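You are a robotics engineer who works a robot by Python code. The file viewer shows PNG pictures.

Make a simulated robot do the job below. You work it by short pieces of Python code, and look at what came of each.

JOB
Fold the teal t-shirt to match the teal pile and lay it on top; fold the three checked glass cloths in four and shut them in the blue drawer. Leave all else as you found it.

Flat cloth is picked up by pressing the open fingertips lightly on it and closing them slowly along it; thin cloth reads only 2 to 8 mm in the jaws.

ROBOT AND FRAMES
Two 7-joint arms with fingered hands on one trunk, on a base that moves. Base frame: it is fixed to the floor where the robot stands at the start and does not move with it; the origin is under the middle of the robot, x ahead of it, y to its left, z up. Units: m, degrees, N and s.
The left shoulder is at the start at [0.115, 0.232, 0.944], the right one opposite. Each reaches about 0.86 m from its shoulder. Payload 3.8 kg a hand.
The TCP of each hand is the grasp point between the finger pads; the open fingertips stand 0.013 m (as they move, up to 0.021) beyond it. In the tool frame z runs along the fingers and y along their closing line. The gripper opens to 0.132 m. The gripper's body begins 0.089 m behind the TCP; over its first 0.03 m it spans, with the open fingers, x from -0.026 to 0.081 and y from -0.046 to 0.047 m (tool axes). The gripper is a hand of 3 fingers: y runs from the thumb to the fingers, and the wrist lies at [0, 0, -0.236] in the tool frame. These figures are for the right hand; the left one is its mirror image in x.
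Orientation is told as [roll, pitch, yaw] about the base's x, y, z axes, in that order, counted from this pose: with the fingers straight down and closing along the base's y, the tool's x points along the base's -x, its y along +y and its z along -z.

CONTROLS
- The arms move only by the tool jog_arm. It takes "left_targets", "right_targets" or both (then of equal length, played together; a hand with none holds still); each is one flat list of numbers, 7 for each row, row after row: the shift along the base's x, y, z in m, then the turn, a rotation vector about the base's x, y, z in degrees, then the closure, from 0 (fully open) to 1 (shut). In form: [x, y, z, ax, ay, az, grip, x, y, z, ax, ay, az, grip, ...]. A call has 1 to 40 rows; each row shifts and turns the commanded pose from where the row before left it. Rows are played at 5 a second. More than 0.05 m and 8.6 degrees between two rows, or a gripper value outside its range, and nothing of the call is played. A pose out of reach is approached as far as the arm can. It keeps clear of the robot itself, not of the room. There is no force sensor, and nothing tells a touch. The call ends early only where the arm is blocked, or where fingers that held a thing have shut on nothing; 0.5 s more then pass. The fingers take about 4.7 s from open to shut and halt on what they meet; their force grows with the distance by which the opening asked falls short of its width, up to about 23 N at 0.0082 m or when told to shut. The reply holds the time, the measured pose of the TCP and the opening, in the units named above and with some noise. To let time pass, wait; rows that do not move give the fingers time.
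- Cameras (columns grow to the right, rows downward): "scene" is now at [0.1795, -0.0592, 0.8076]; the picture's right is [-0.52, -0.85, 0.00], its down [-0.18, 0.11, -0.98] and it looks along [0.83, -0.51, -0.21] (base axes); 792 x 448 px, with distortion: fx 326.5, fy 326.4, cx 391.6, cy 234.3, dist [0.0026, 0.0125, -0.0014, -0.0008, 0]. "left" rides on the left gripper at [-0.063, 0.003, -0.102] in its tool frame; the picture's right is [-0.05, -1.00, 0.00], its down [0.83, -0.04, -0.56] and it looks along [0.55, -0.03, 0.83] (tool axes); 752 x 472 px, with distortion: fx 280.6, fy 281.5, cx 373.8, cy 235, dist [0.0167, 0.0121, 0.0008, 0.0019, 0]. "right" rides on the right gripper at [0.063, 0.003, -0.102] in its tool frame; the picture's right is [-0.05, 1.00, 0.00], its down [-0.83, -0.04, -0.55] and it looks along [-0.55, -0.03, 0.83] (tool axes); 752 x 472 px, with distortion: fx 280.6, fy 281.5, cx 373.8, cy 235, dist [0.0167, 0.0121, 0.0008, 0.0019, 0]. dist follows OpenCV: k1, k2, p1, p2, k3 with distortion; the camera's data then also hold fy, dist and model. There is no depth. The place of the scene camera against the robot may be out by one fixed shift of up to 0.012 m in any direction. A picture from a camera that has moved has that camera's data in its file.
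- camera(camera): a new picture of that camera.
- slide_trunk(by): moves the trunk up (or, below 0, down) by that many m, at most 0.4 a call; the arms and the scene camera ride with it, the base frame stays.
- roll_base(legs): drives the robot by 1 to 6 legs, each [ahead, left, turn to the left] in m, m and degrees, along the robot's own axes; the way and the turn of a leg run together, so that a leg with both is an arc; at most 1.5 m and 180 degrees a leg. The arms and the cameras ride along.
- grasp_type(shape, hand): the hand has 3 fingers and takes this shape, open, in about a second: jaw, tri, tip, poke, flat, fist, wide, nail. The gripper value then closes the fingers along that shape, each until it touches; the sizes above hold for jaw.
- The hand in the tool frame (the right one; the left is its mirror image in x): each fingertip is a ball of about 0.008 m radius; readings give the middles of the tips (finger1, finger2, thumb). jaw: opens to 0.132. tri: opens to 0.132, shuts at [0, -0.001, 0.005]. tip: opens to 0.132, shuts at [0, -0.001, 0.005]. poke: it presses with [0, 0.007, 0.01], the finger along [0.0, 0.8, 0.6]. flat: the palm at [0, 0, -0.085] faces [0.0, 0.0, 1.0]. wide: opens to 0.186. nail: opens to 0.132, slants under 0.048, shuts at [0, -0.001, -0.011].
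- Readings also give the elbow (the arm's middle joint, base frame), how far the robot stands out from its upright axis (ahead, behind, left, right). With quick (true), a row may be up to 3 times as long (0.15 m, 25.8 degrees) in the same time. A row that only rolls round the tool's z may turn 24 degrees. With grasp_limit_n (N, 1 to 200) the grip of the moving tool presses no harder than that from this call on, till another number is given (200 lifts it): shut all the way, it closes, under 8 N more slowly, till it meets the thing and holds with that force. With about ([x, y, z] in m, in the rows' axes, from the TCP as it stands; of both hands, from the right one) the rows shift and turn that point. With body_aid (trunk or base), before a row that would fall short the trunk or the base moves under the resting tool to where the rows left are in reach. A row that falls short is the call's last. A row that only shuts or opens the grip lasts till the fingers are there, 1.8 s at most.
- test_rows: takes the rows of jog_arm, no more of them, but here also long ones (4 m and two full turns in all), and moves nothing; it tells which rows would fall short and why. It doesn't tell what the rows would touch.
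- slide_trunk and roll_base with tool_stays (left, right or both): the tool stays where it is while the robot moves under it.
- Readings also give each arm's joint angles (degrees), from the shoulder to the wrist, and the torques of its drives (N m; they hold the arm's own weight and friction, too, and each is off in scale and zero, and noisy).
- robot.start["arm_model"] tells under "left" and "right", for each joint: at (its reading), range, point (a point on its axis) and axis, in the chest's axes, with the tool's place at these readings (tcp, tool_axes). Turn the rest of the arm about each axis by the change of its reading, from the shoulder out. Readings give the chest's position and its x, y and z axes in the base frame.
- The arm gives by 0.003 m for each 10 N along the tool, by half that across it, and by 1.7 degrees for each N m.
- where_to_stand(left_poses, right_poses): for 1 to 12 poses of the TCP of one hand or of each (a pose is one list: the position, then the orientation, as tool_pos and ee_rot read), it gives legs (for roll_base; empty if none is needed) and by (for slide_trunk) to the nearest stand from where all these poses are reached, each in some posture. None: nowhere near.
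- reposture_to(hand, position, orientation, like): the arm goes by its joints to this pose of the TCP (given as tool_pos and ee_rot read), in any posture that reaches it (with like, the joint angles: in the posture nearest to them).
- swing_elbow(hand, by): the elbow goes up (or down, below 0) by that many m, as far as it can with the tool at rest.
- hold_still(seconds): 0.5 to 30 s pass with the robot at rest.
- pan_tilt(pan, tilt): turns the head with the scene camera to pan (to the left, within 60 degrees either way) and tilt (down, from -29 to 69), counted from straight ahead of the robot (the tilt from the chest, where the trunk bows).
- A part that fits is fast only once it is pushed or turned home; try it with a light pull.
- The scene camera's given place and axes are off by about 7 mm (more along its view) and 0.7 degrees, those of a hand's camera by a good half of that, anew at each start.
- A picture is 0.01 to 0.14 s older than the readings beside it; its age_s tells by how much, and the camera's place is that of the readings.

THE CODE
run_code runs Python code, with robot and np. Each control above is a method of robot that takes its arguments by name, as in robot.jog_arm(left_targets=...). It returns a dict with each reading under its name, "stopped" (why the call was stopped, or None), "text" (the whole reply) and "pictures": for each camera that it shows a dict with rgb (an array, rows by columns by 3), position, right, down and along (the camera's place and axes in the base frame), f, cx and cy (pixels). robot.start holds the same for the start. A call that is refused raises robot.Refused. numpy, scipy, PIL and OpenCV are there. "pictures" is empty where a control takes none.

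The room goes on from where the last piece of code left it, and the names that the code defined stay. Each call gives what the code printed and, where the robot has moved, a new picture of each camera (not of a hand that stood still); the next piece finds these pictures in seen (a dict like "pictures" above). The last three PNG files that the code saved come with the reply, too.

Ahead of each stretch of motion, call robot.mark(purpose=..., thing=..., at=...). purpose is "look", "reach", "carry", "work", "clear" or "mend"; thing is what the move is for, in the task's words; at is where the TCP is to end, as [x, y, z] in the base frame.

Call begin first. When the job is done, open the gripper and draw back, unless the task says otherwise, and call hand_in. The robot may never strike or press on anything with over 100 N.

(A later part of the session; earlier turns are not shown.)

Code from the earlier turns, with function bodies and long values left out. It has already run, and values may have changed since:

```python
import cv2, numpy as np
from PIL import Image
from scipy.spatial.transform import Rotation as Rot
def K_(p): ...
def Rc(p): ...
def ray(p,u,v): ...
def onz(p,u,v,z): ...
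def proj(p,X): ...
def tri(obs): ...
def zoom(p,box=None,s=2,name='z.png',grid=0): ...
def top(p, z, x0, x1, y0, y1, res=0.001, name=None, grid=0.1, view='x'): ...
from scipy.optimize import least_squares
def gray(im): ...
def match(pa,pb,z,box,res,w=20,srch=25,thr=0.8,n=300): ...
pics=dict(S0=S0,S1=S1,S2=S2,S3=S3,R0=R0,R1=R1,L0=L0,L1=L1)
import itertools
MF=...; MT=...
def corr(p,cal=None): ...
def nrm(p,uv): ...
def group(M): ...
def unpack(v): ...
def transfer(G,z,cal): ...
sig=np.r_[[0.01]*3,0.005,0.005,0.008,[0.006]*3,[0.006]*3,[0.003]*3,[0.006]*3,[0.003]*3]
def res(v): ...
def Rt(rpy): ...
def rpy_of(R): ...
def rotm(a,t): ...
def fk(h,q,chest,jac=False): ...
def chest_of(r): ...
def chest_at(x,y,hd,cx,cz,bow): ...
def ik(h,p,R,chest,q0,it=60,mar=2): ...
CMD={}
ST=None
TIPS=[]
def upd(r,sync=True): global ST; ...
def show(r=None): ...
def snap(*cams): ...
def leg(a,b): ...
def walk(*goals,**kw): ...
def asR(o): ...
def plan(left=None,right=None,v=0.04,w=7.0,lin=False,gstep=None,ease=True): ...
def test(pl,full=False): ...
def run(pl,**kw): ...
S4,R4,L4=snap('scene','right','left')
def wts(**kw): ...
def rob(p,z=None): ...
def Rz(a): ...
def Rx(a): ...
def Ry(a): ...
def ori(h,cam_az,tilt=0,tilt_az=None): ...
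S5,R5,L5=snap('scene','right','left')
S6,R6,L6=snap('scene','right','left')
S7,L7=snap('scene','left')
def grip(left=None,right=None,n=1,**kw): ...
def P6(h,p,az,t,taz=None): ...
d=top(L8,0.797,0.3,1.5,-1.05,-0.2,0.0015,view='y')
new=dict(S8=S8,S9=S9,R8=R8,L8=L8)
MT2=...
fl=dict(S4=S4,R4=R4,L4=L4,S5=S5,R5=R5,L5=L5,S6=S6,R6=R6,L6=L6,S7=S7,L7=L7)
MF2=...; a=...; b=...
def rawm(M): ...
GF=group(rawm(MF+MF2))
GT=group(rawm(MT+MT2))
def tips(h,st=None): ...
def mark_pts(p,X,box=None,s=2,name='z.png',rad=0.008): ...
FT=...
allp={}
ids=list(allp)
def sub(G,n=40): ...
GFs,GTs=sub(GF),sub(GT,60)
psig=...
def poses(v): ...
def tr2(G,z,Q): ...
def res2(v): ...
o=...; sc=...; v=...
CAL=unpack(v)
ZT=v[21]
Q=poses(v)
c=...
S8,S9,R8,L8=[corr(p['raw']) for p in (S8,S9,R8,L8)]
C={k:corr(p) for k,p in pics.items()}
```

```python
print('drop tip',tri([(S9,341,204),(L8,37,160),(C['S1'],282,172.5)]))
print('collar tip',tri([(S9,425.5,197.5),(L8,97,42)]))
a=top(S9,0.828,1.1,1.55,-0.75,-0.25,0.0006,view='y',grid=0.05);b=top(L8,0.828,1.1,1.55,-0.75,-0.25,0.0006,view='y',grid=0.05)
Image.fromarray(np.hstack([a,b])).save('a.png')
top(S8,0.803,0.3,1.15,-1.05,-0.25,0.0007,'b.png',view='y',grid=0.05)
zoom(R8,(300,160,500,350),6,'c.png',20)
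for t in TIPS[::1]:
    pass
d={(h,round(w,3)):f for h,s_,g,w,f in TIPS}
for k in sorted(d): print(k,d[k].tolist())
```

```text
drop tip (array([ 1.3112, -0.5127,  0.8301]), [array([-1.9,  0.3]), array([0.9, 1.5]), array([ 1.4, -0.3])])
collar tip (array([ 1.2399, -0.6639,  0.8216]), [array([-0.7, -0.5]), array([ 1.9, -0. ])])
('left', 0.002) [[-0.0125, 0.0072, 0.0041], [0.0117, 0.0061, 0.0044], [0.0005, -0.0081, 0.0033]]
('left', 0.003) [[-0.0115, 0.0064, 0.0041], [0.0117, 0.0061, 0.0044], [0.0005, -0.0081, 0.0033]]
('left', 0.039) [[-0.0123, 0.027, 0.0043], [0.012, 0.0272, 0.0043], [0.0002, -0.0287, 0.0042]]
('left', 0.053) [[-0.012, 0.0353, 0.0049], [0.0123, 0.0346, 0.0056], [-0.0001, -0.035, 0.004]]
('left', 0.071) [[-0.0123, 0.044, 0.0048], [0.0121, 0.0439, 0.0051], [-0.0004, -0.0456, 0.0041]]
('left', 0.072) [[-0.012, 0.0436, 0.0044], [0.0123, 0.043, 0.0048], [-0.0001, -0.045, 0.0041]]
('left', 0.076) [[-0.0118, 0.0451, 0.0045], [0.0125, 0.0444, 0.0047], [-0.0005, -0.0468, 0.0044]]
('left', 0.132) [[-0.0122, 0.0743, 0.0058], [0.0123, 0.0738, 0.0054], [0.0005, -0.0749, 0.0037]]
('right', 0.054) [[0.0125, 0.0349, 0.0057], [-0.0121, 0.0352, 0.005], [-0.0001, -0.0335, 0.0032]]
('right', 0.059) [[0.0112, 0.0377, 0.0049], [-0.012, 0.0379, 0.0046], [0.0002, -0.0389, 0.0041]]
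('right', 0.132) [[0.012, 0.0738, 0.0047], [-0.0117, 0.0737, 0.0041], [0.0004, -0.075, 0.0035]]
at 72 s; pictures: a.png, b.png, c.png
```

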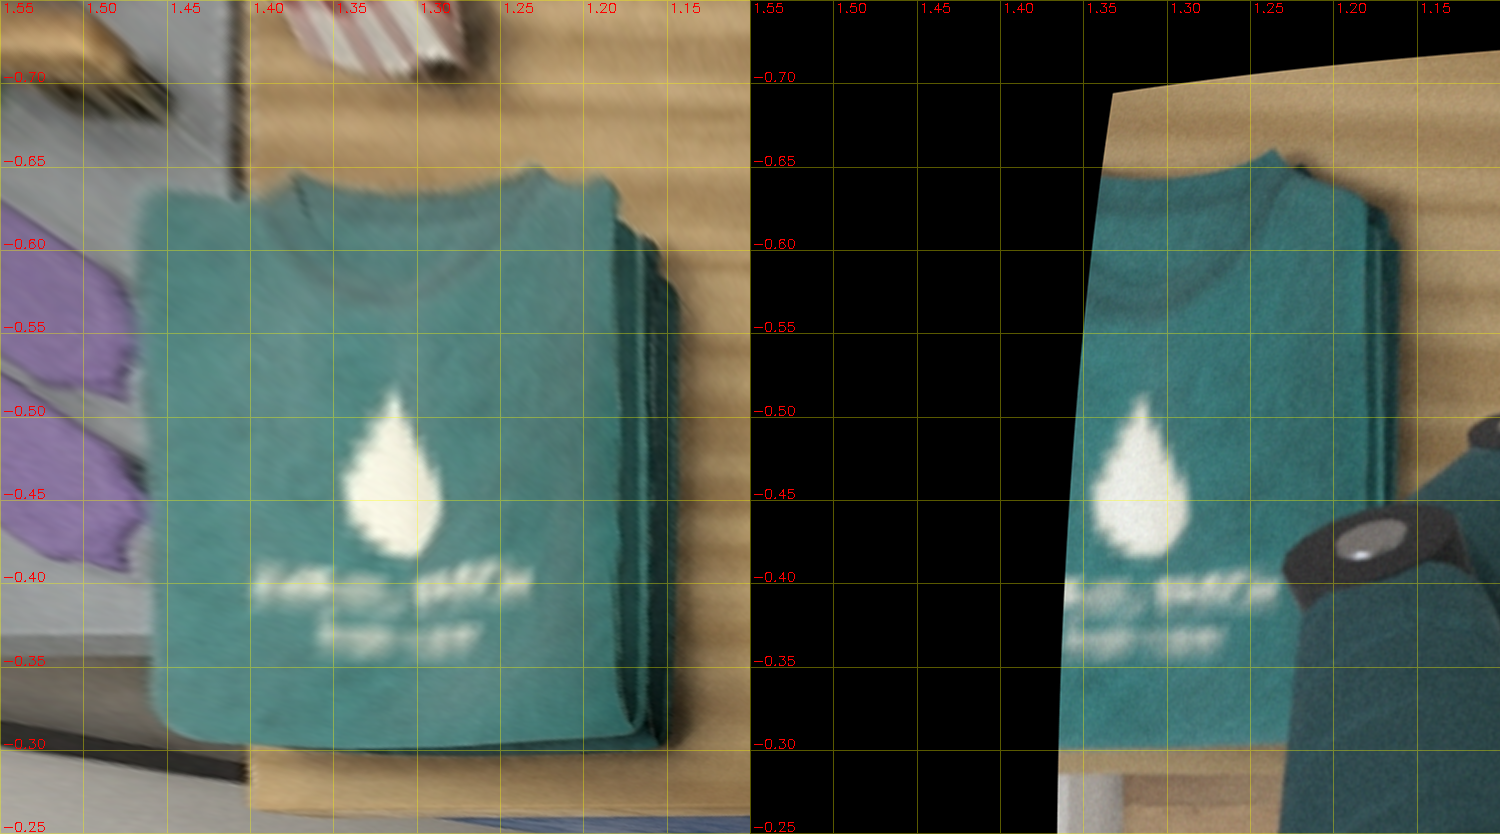

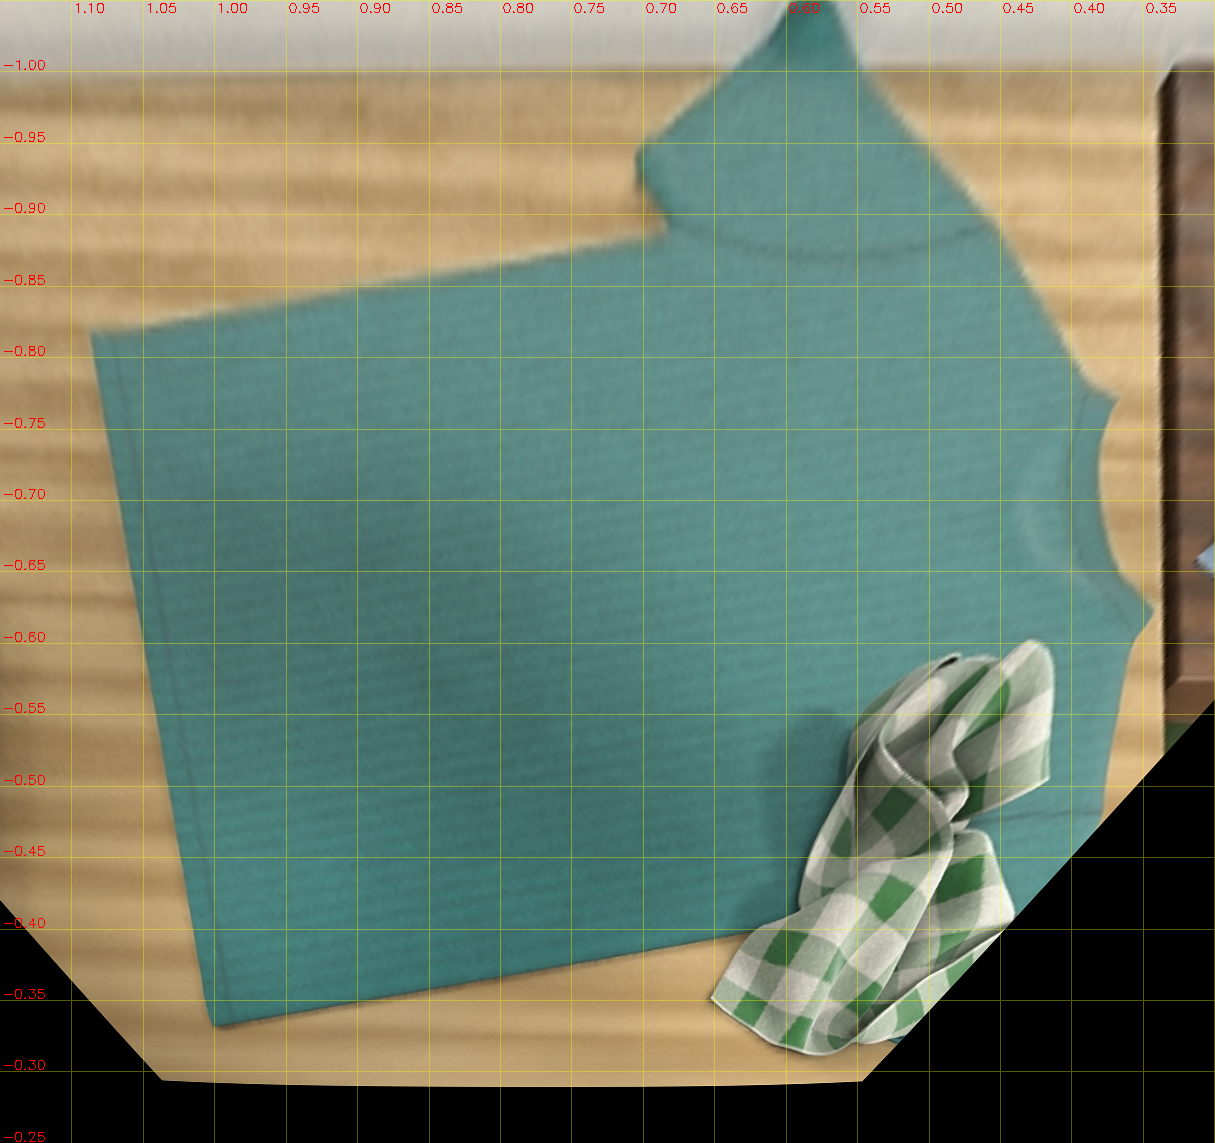

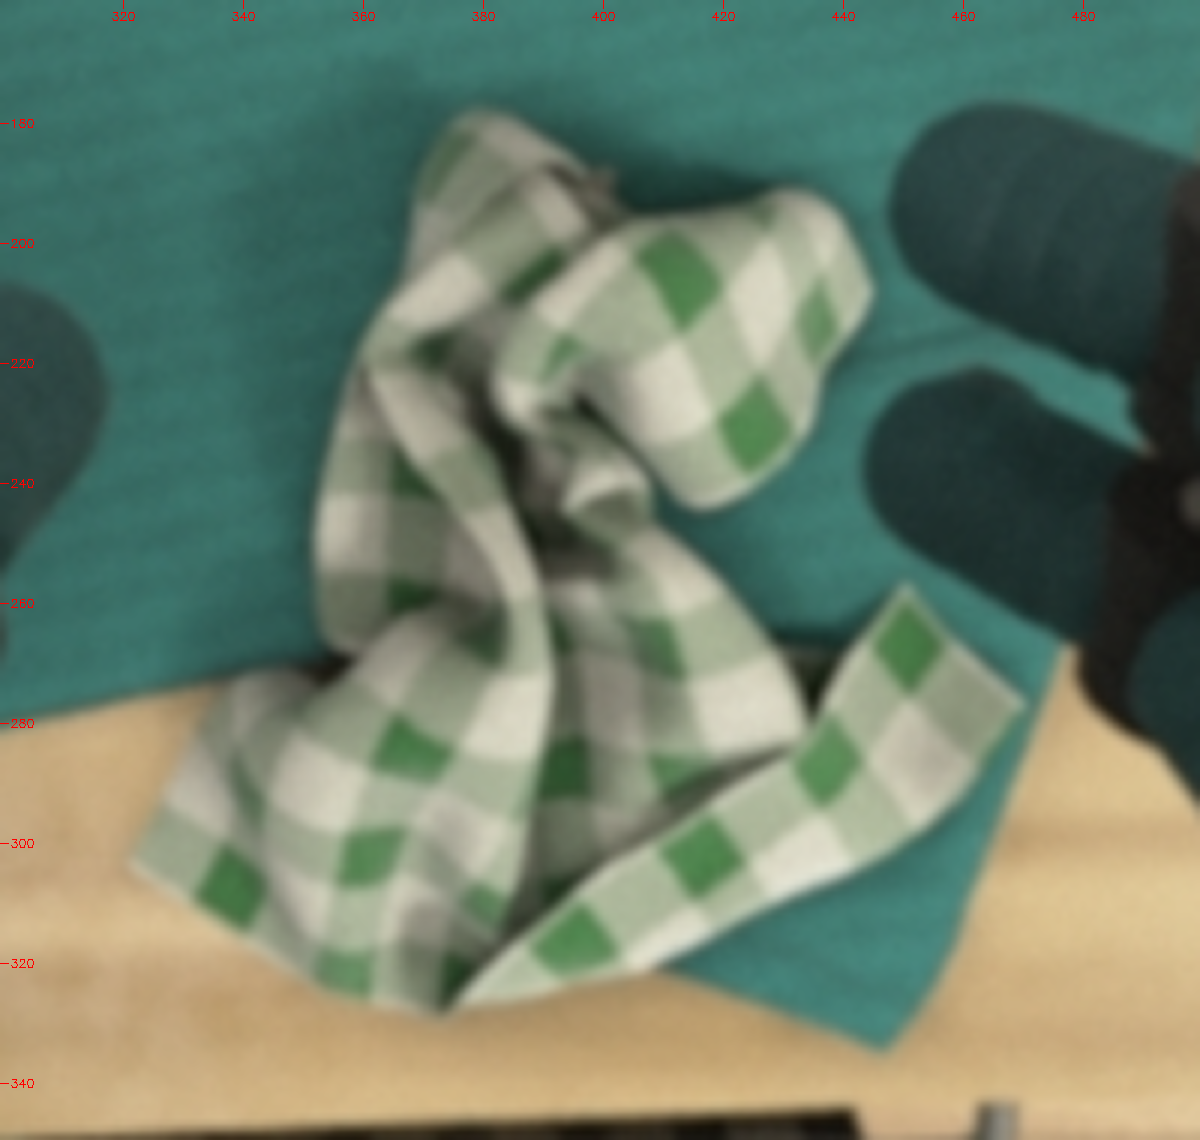

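```python
A_,e=tri([(S8,574,357),(R8,321,304)]);print(A_,e)
def gw(w): return float(np.clip(1-w/0.132,0,1))
b=np.array([-0.97,-0.26,0]);pA=A_+0.03*b;pA[2]=0.835
robot.mark(purpose="reach",thing="the green glass cloth that lies on the t-shirt",at=[float(pA[0]),float(pA[1]),0.814])
pl=plan(left=[([0.72,-0.39,0.95],ori('left',-80,10),gw(0.045)),(pA,ori('left',-75,0),gw(0.04))],right=[([0.38,-0.45,1.05],ori('right',-95,25),gw(0.05)),([0.33,-0.43,1.02],ori('right',-95,22),gw(0.045))],v=[0.04,0.03]);r=test(pl,True);run(pl);show()
upd(robot.pan_tilt(pan=-22,tilt=45))
Sa,La,Ra=snap('scene','left','right')
top(La,0.802,0.5,0.75,-0.47,-0.25,0.0003,'a.png',view='y',grid=0.02);print(tips('left'))
```

```text
[ 0.6549 -0.3497  0.8047] [array([-0., -0.]), array([0., 0.])]
12 rows; every row is in reach
left fingertips at the last pose, as now bent (base frame): [[0.671, -0.357, 0.83], [0.665, -0.334, 0.83], [0.582, -0.369, 0.831]]
right fingertips at the last pose, as now bent (base frame): [[0.291, -0.44, 1.02], [0.293, -0.417, 1.011], [0.369, -0.435, 1.017]]
left [0.6254, -0.3569, 0.8349] [0.1, -0.2, -74.8] w 0.04 q [85.3, -0.3, -76.5, 74.1, -106.5, 86.1, 16.2] elb [0.9211, -0.333, 1.1012]
right [0.3297, -0.4294, 1.0204] [0.0, 22.2, 84.9] w 0.0464 q [22.7, 113.2, -20.9, 114.2, -82.5, 56.3, -59.2] elb [0.259, -0.059, 1.3019]
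t 75.0 base [0.7992, -0.0188, -90.3] out [0.45, 0.28, 0.32, 0.61] chest [0.8001, -0.0015, 1.1814] bow 7.7 trunk [-0.479, 0.002]
[[ 0.6563 -0.361   0.8301]
 [ 0.6502 -0.3379  0.8304]
 [ 0.598  -0.365   0.8312]]
at 77 s; pictures: scene, right, left, a.png
```

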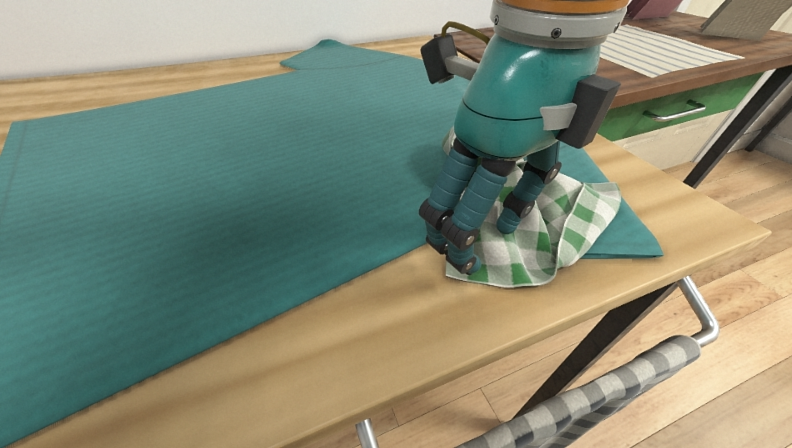

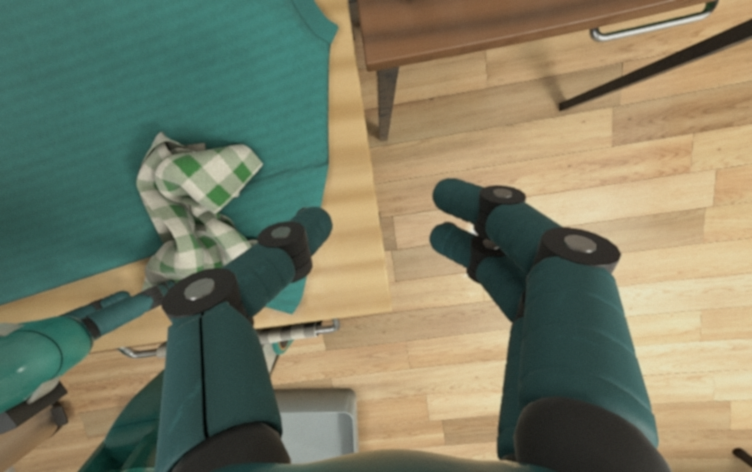

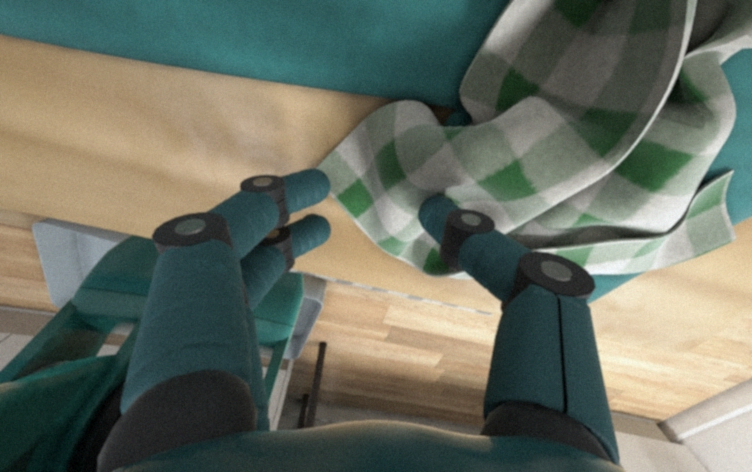

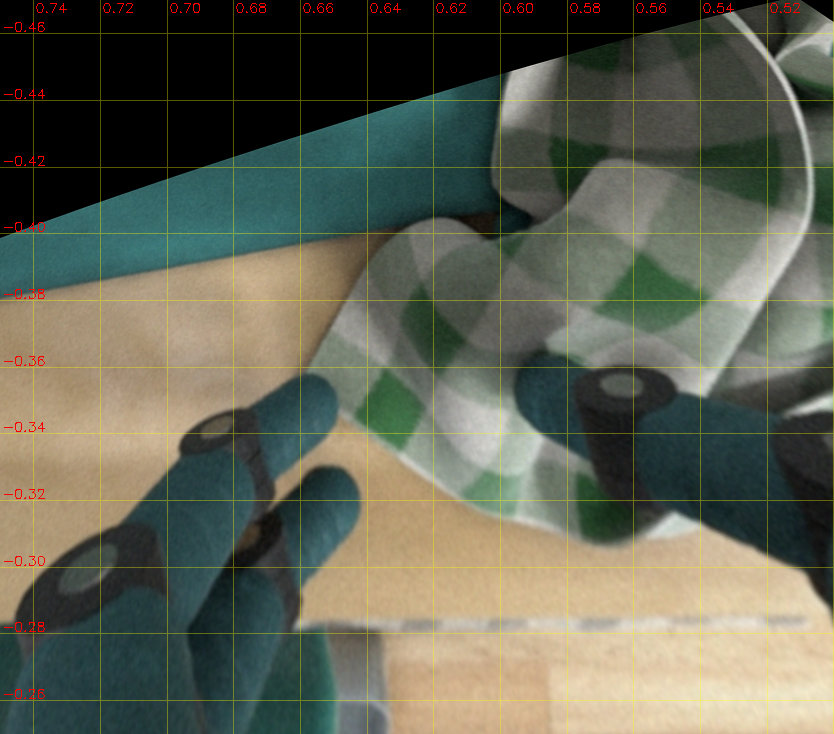

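```python
def rd(h):
    print(h,'cmd',CMD[h][0],'meas',ST[h+'_tool_pos'],ST[h+'_ee_rot'],'w',ST[h+'_grip_width'],'tq',ST[h+'_joint torques'],'tips',ST[h+'_fingertips'])
rd('left')
for z in (0.819,0.815,0.812):
    p=np.array([0.626,-0.358,z]);run(plan(left=[(p,)],v=0.008));rd('left')
Sa,La=snap('scene','left');zoom(Sa,(380,120,660,320),5,'a.png',20)
```

```text
left cmd [ 0.6257 -0.3571  0.8352] meas [0.6257, -0.3571, 0.8352] [0.0, -0.2, -74.8] w 0.0399 tq [10.61, 1.3, 7.0, 0.56, 0.04, 0.03, -0.01] tips [[-0.0118, 0.0285, 0.0051], [0.0121, 0.0287, 0.0048], [-0.0003, -0.0288, 0.004]]
left cmd [ 0.626 -0.358  0.819] meas [0.6256, -0.3581, 0.8186] [0.0, -0.2, -74.8] w 0.0399 tq [10.35, 0.95, 6.54, 1.49, -0.02, -0.05, -0.02] tips [[-0.0118, 0.0285, 0.0051], [0.0121, 0.0287, 0.0048], [-0.0003, -0.0288, 0.004]]
left cmd [ 0.626 -0.358  0.815] meas [0.6258, -0.3582, 0.815] [0.0, -0.3, -74.8] w 0.04 tq [10.34, 0.61, 6.26, 1.32, 0.03, -0.06, 0.02] tips [[-0.0118, 0.0285, 0.0051], [0.0121, 0.0287, 0.0048], [-0.0003, -0.0288, 0.004]]
left cmd [ 0.626 -0.358  0.812] meas [0.6255, -0.3583, 0.8138] [-0.2, -0.3, -74.9] w 0.0404 tq [8.76, 1.88, 4.88, 0.84, 0.08, 0.11, 0.0] tips [[-0.0118, 0.0285, 0.0051], [0.0121, 0.0287, 0.0048], [-0.0003, -0.0288, 0.004]]
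at 79 s; pictures: scene, left, a.png
```

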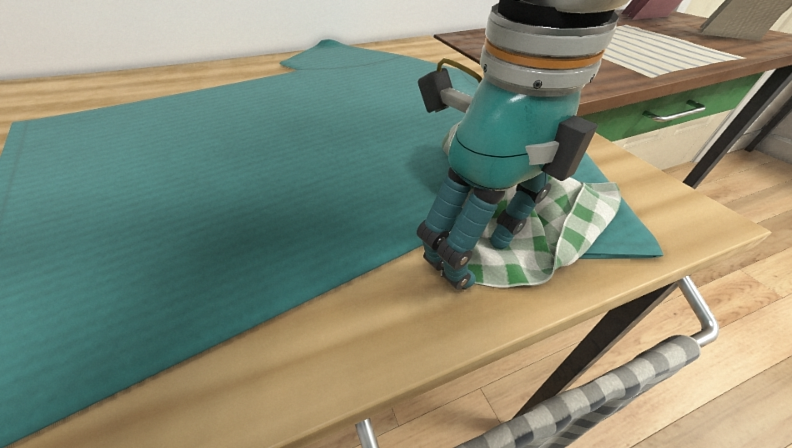

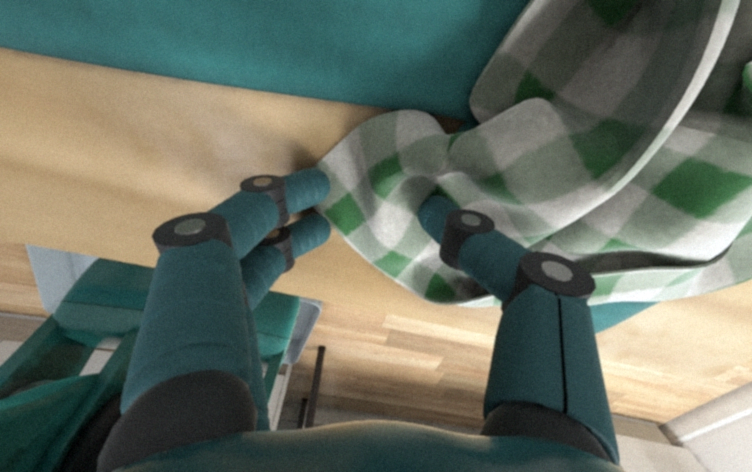

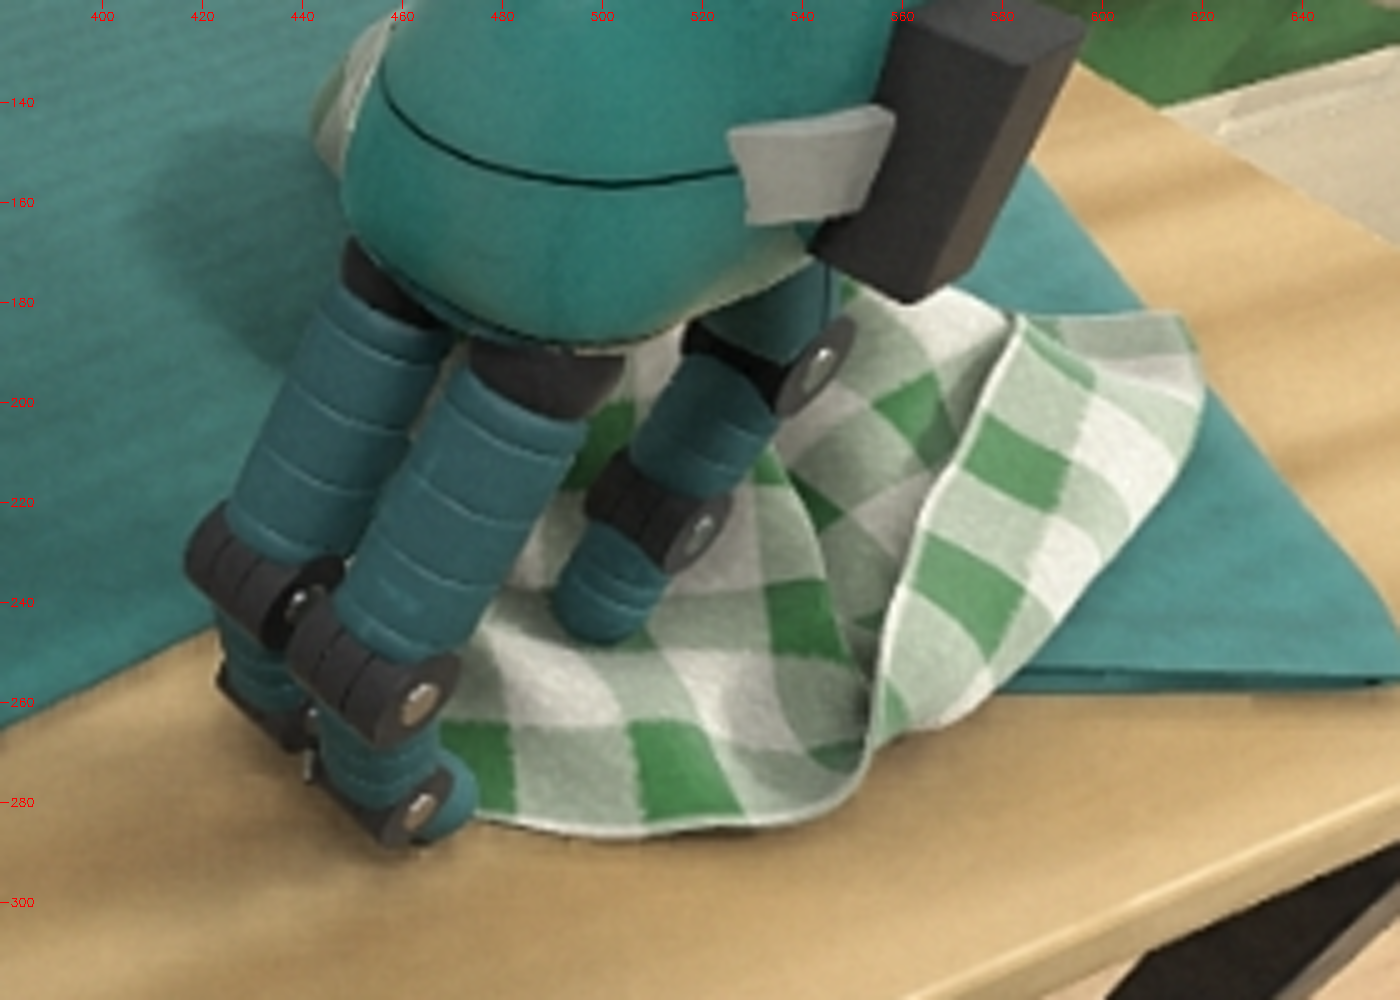

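```python
ZT=0.801
grip(left=1.0,n=6);rd('left')
La=snap('left');zoom(La,(200,100,560,330),3,'a.png')
robot.mark(purpose="carry",thing="the green glass cloth, off the t-shirt to the free back of the table",at=[1.17,-0.72,0.84])
run(plan(left=[([0.62,-0.365,0.88],)],v=0.02));rd('left')
```

```text
left cmd [ 0.626 -0.358  0.812] meas [0.6258, -0.3583, 0.8122] [0.0, -0.3, -74.9] w 0.0103 tq [10.69, 1.21, 6.61, 0.9, 0.04, 0.09, -0.02] tips [[-0.0115, 0.0086, 0.0037], [0.0123, 0.0087, 0.0032], [-0.0003, -0.0064, 0.0002]]
left cmd [ 0.62  -0.365  0.88 ] meas [0.62, -0.365, 0.8795] [0.0, -0.2, -74.8] w 0.0101 tq [10.83, 2.08, 7.43, 0.1, 0.07, 0.15, 0.01] tips [[-0.0115, 0.0086, 0.0037], [0.0123, 0.0087, 0.0032], [-0.0003, -0.0064, 0.0002]]
at 83 s; pictures: scene, left, a.png
```

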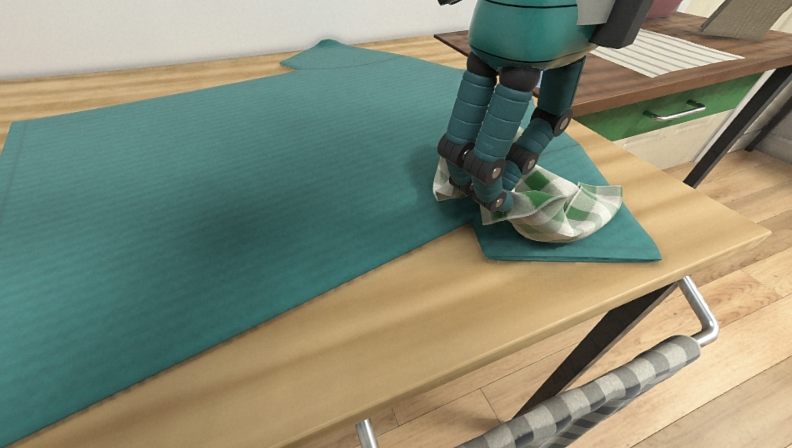

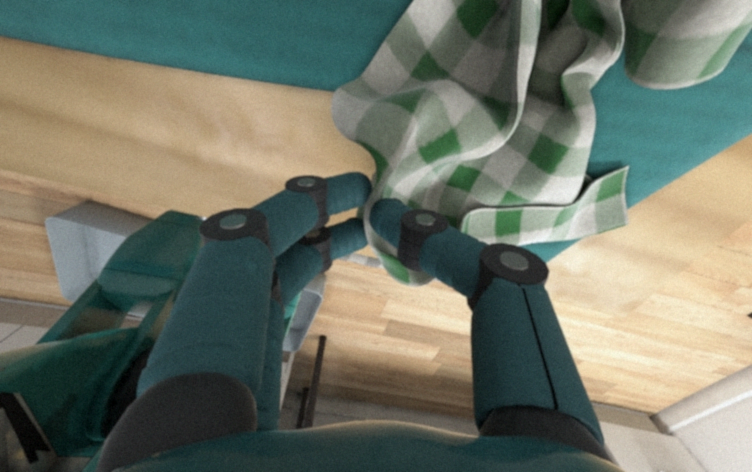

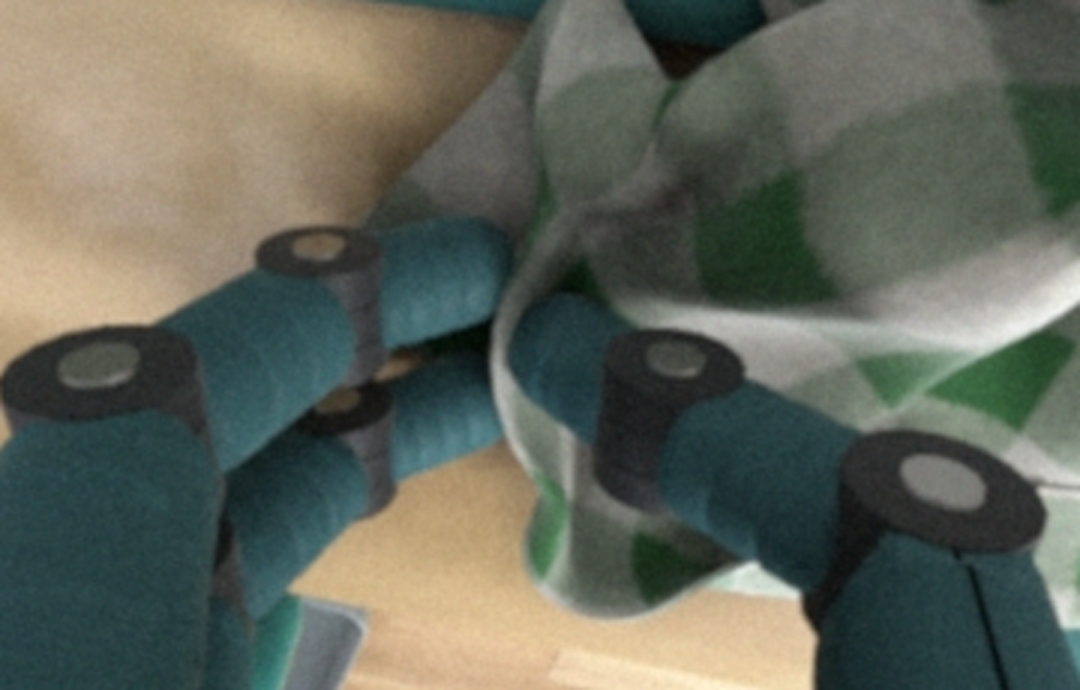

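```python
pl=plan(left=[([0.585,-0.43,1.03],ori('left',-100,20)),([0.61,-0.48,1.24],ori('left',-110,45)),([0.76,-0.56,1.37],ori('left',-105,62)),([1.19,-0.82,1.37],ori('left',-82,80))],v=[0.035,0.04,0.04,0.035]);r=test(pl,True)
if 'every row' in r['text']:
    run(pl);show();rd('left')
    upd(robot.pan_tilt(pan=25,tilt=15))
```

```text
31 rows; every row is in reach
left fingertips at the last pose, as now bent (base frame): [[1.199, -0.824, 1.381], [1.198, -0.819, 1.358], [1.183, -0.821, 1.37]]
left [1.1893, -0.8195, 1.3698] [1.3, -79.9, -83.3] w 0.0061 q [102.2, 55.8, -57.4, 44.8, -127.2, 40.2, -61.2] elb [1.1859, -0.318, 1.288]
right [0.33, -0.4298, 1.0207] [0.0, 22.3, 84.9] w 0.0464 q [22.7, 112.5, -20.6, 114.1, -83.0, 57.0, -59.0] elb [0.2579, -0.0591, 1.2992]
t 89.5 base [0.7992, -0.0188, -90.3] out [0.82, 0.28, 0.45, 0.62] chest [0.8001, -0.0008, 1.182] bow 7.5 trunk [-0.479, 0.002]
left cmd [ 1.19 -0.82  1.37] meas [1.1893, -0.8195, 1.3698] [1.3, -79.9, -83.3] w 0.0061 tq [13.47, 4.32, 4.91, 0.89, -0.29, -0.83, 0.12] tips [[-0.0117, 0.0065, 0.0039], [0.0119, 0.0062, 0.0031], [0.0002, -0.0051, 0.0002]]
at 91 s; pictures: scene, left
```

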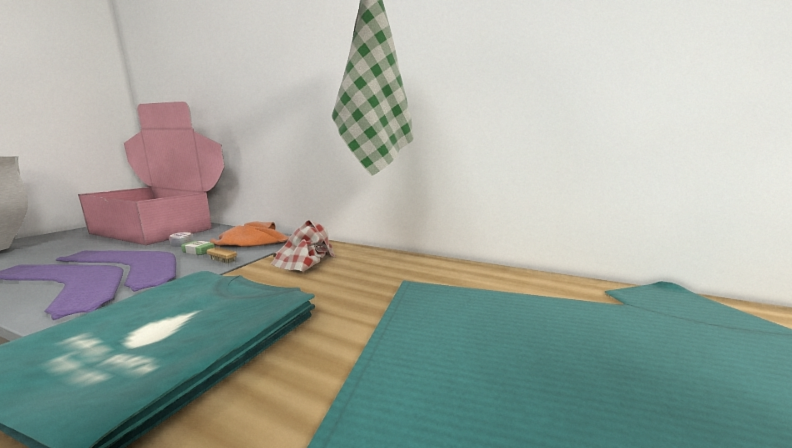

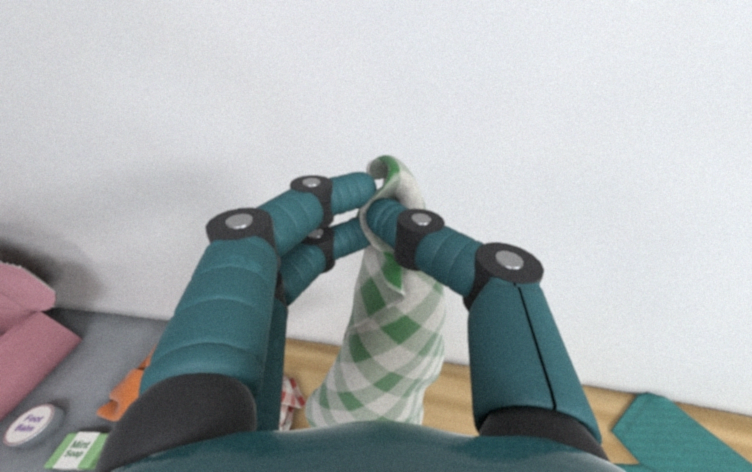

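```python
pl=plan(left=[([1.205,-0.855,1.19],ori('left',-80,82)),([1.20,-0.835,1.02],ori('left',-80,66)),([1.19,-0.765,0.90],ori('left',-80,52)),([1.18,-0.70,0.828],ori('left',-80,42))],v=[0.04,0.03,0.03,0.025]);r=test(pl,True)
if 'every row' in r['text']:
    run(pl);show();rd('left')
```

```text
20 rows; every row is in reach
left fingertips at the last pose, as now bent (base frame): [[1.189, -0.71, 0.834], [1.185, -0.693, 0.818], [1.175, -0.701, 0.829]]
left [1.1793, -0.7, 0.8279] [-0.1, -42.0, -80.0] w 0.006 q [60.2, 55.2, -63.1, 68.1, -135.4, 42.7, -36.6] elb [1.244, -0.2731, 1.091]
right [0.3301, -0.4303, 1.0203] [0.0, 22.3, 84.9] w 0.0464 q [22.7, 112.4, -20.6, 114.1, -83.1, 57.1, -59.0] elb [0.2579, -0.0591, 1.2992]
t 97.6 base [0.7992, -0.0188, -90.3] out [0.7, 0.28, 0.51, 0.62] chest [0.8, -0.0009, 1.1819] bow 7.5 trunk [-0.479, 0.002]
left cmd [ 1.18  -0.7    0.828] meas [1.1793, -0.7, 0.8279] [-0.1, -42.0, -80.0] w 0.006 tq [11.85, 9.99, 7.23, 0.61, -0.32, -0.47, 0.01] tips [[-0.0117, 0.0074, 0.0043], [0.0118, 0.0064, 0.0032], [0.0002, -0.0051, 0.0002]]
at 98 s; pictures: scene, left
```

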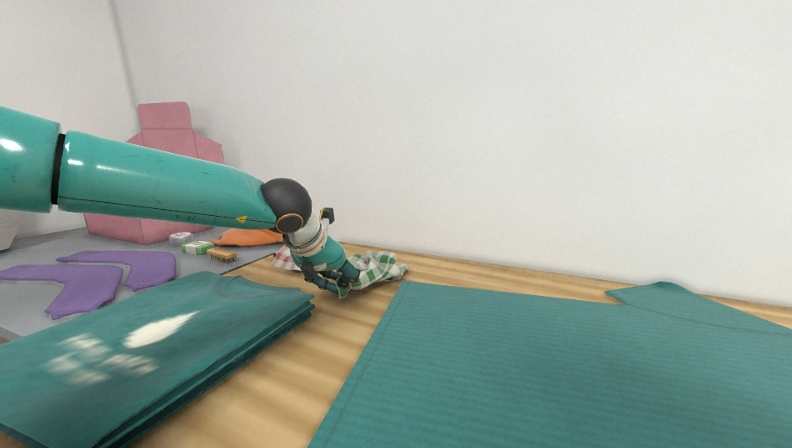

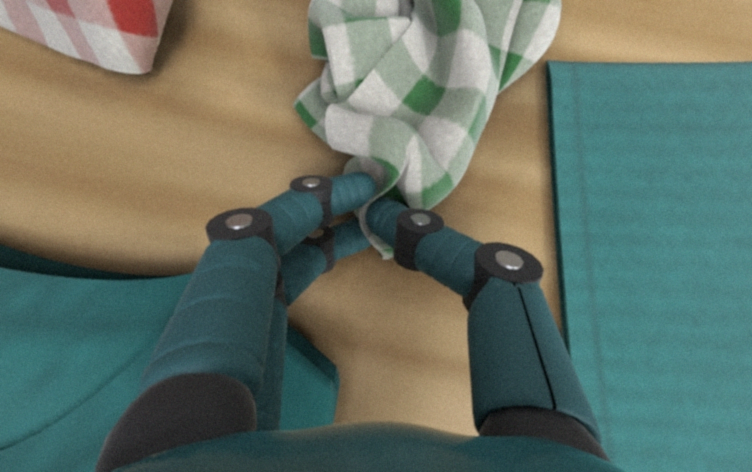

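```python
robot.mark(purpose="clear",thing="the green glass cloth",at=[1.06,-0.48,1.0])
grip(left=gw(0.05))
pl=plan(left=[([1.17,-0.68,0.89],ori('left',-80,40)),([1.06,-0.48,1.02],ori('left',-70,25),gw(0.04))],v=[0.03,0.045]);run(pl);show()
upd(robot.pan_tilt(pan=-15,tilt=42))
S10,L10,R10=snap('scene','left','right')
zoom(L8,(300,320,520,440),6,'a.png',10);zoom(R8,(240,330,480,472),6,'b.png',10)
top(S10,0.804,0.3,1.15,-1.05,-0.25,0.0007,'c.png',view='y',grid=0.05)
```

```text
left [1.0602, -0.4804, 1.0205] [-0.1, -25.2, -70.1] w 0.0386 q [75.3, 73.4, -54.7, 124.0, -109.4, 93.3, -3.9] elb [1.2899, -0.247, 1.2069]
right [0.3303, -0.4303, 1.0201] [0.0, 22.2, 84.9] w 0.0464 q [22.7, 112.9, -20.7, 114.2, -82.7, 56.6, -59.1] elb [0.2591, -0.0591, 1.3]
t 101.4 base [0.7992, -0.0188, -90.3] out [0.49, 0.28, 0.56, 0.62] chest [0.8001, -0.0016, 1.1815] bow 7.7 trunk [-0.479, 0.002]
at 103 s; pictures: scene, left, a.png, b.png, c.png
```

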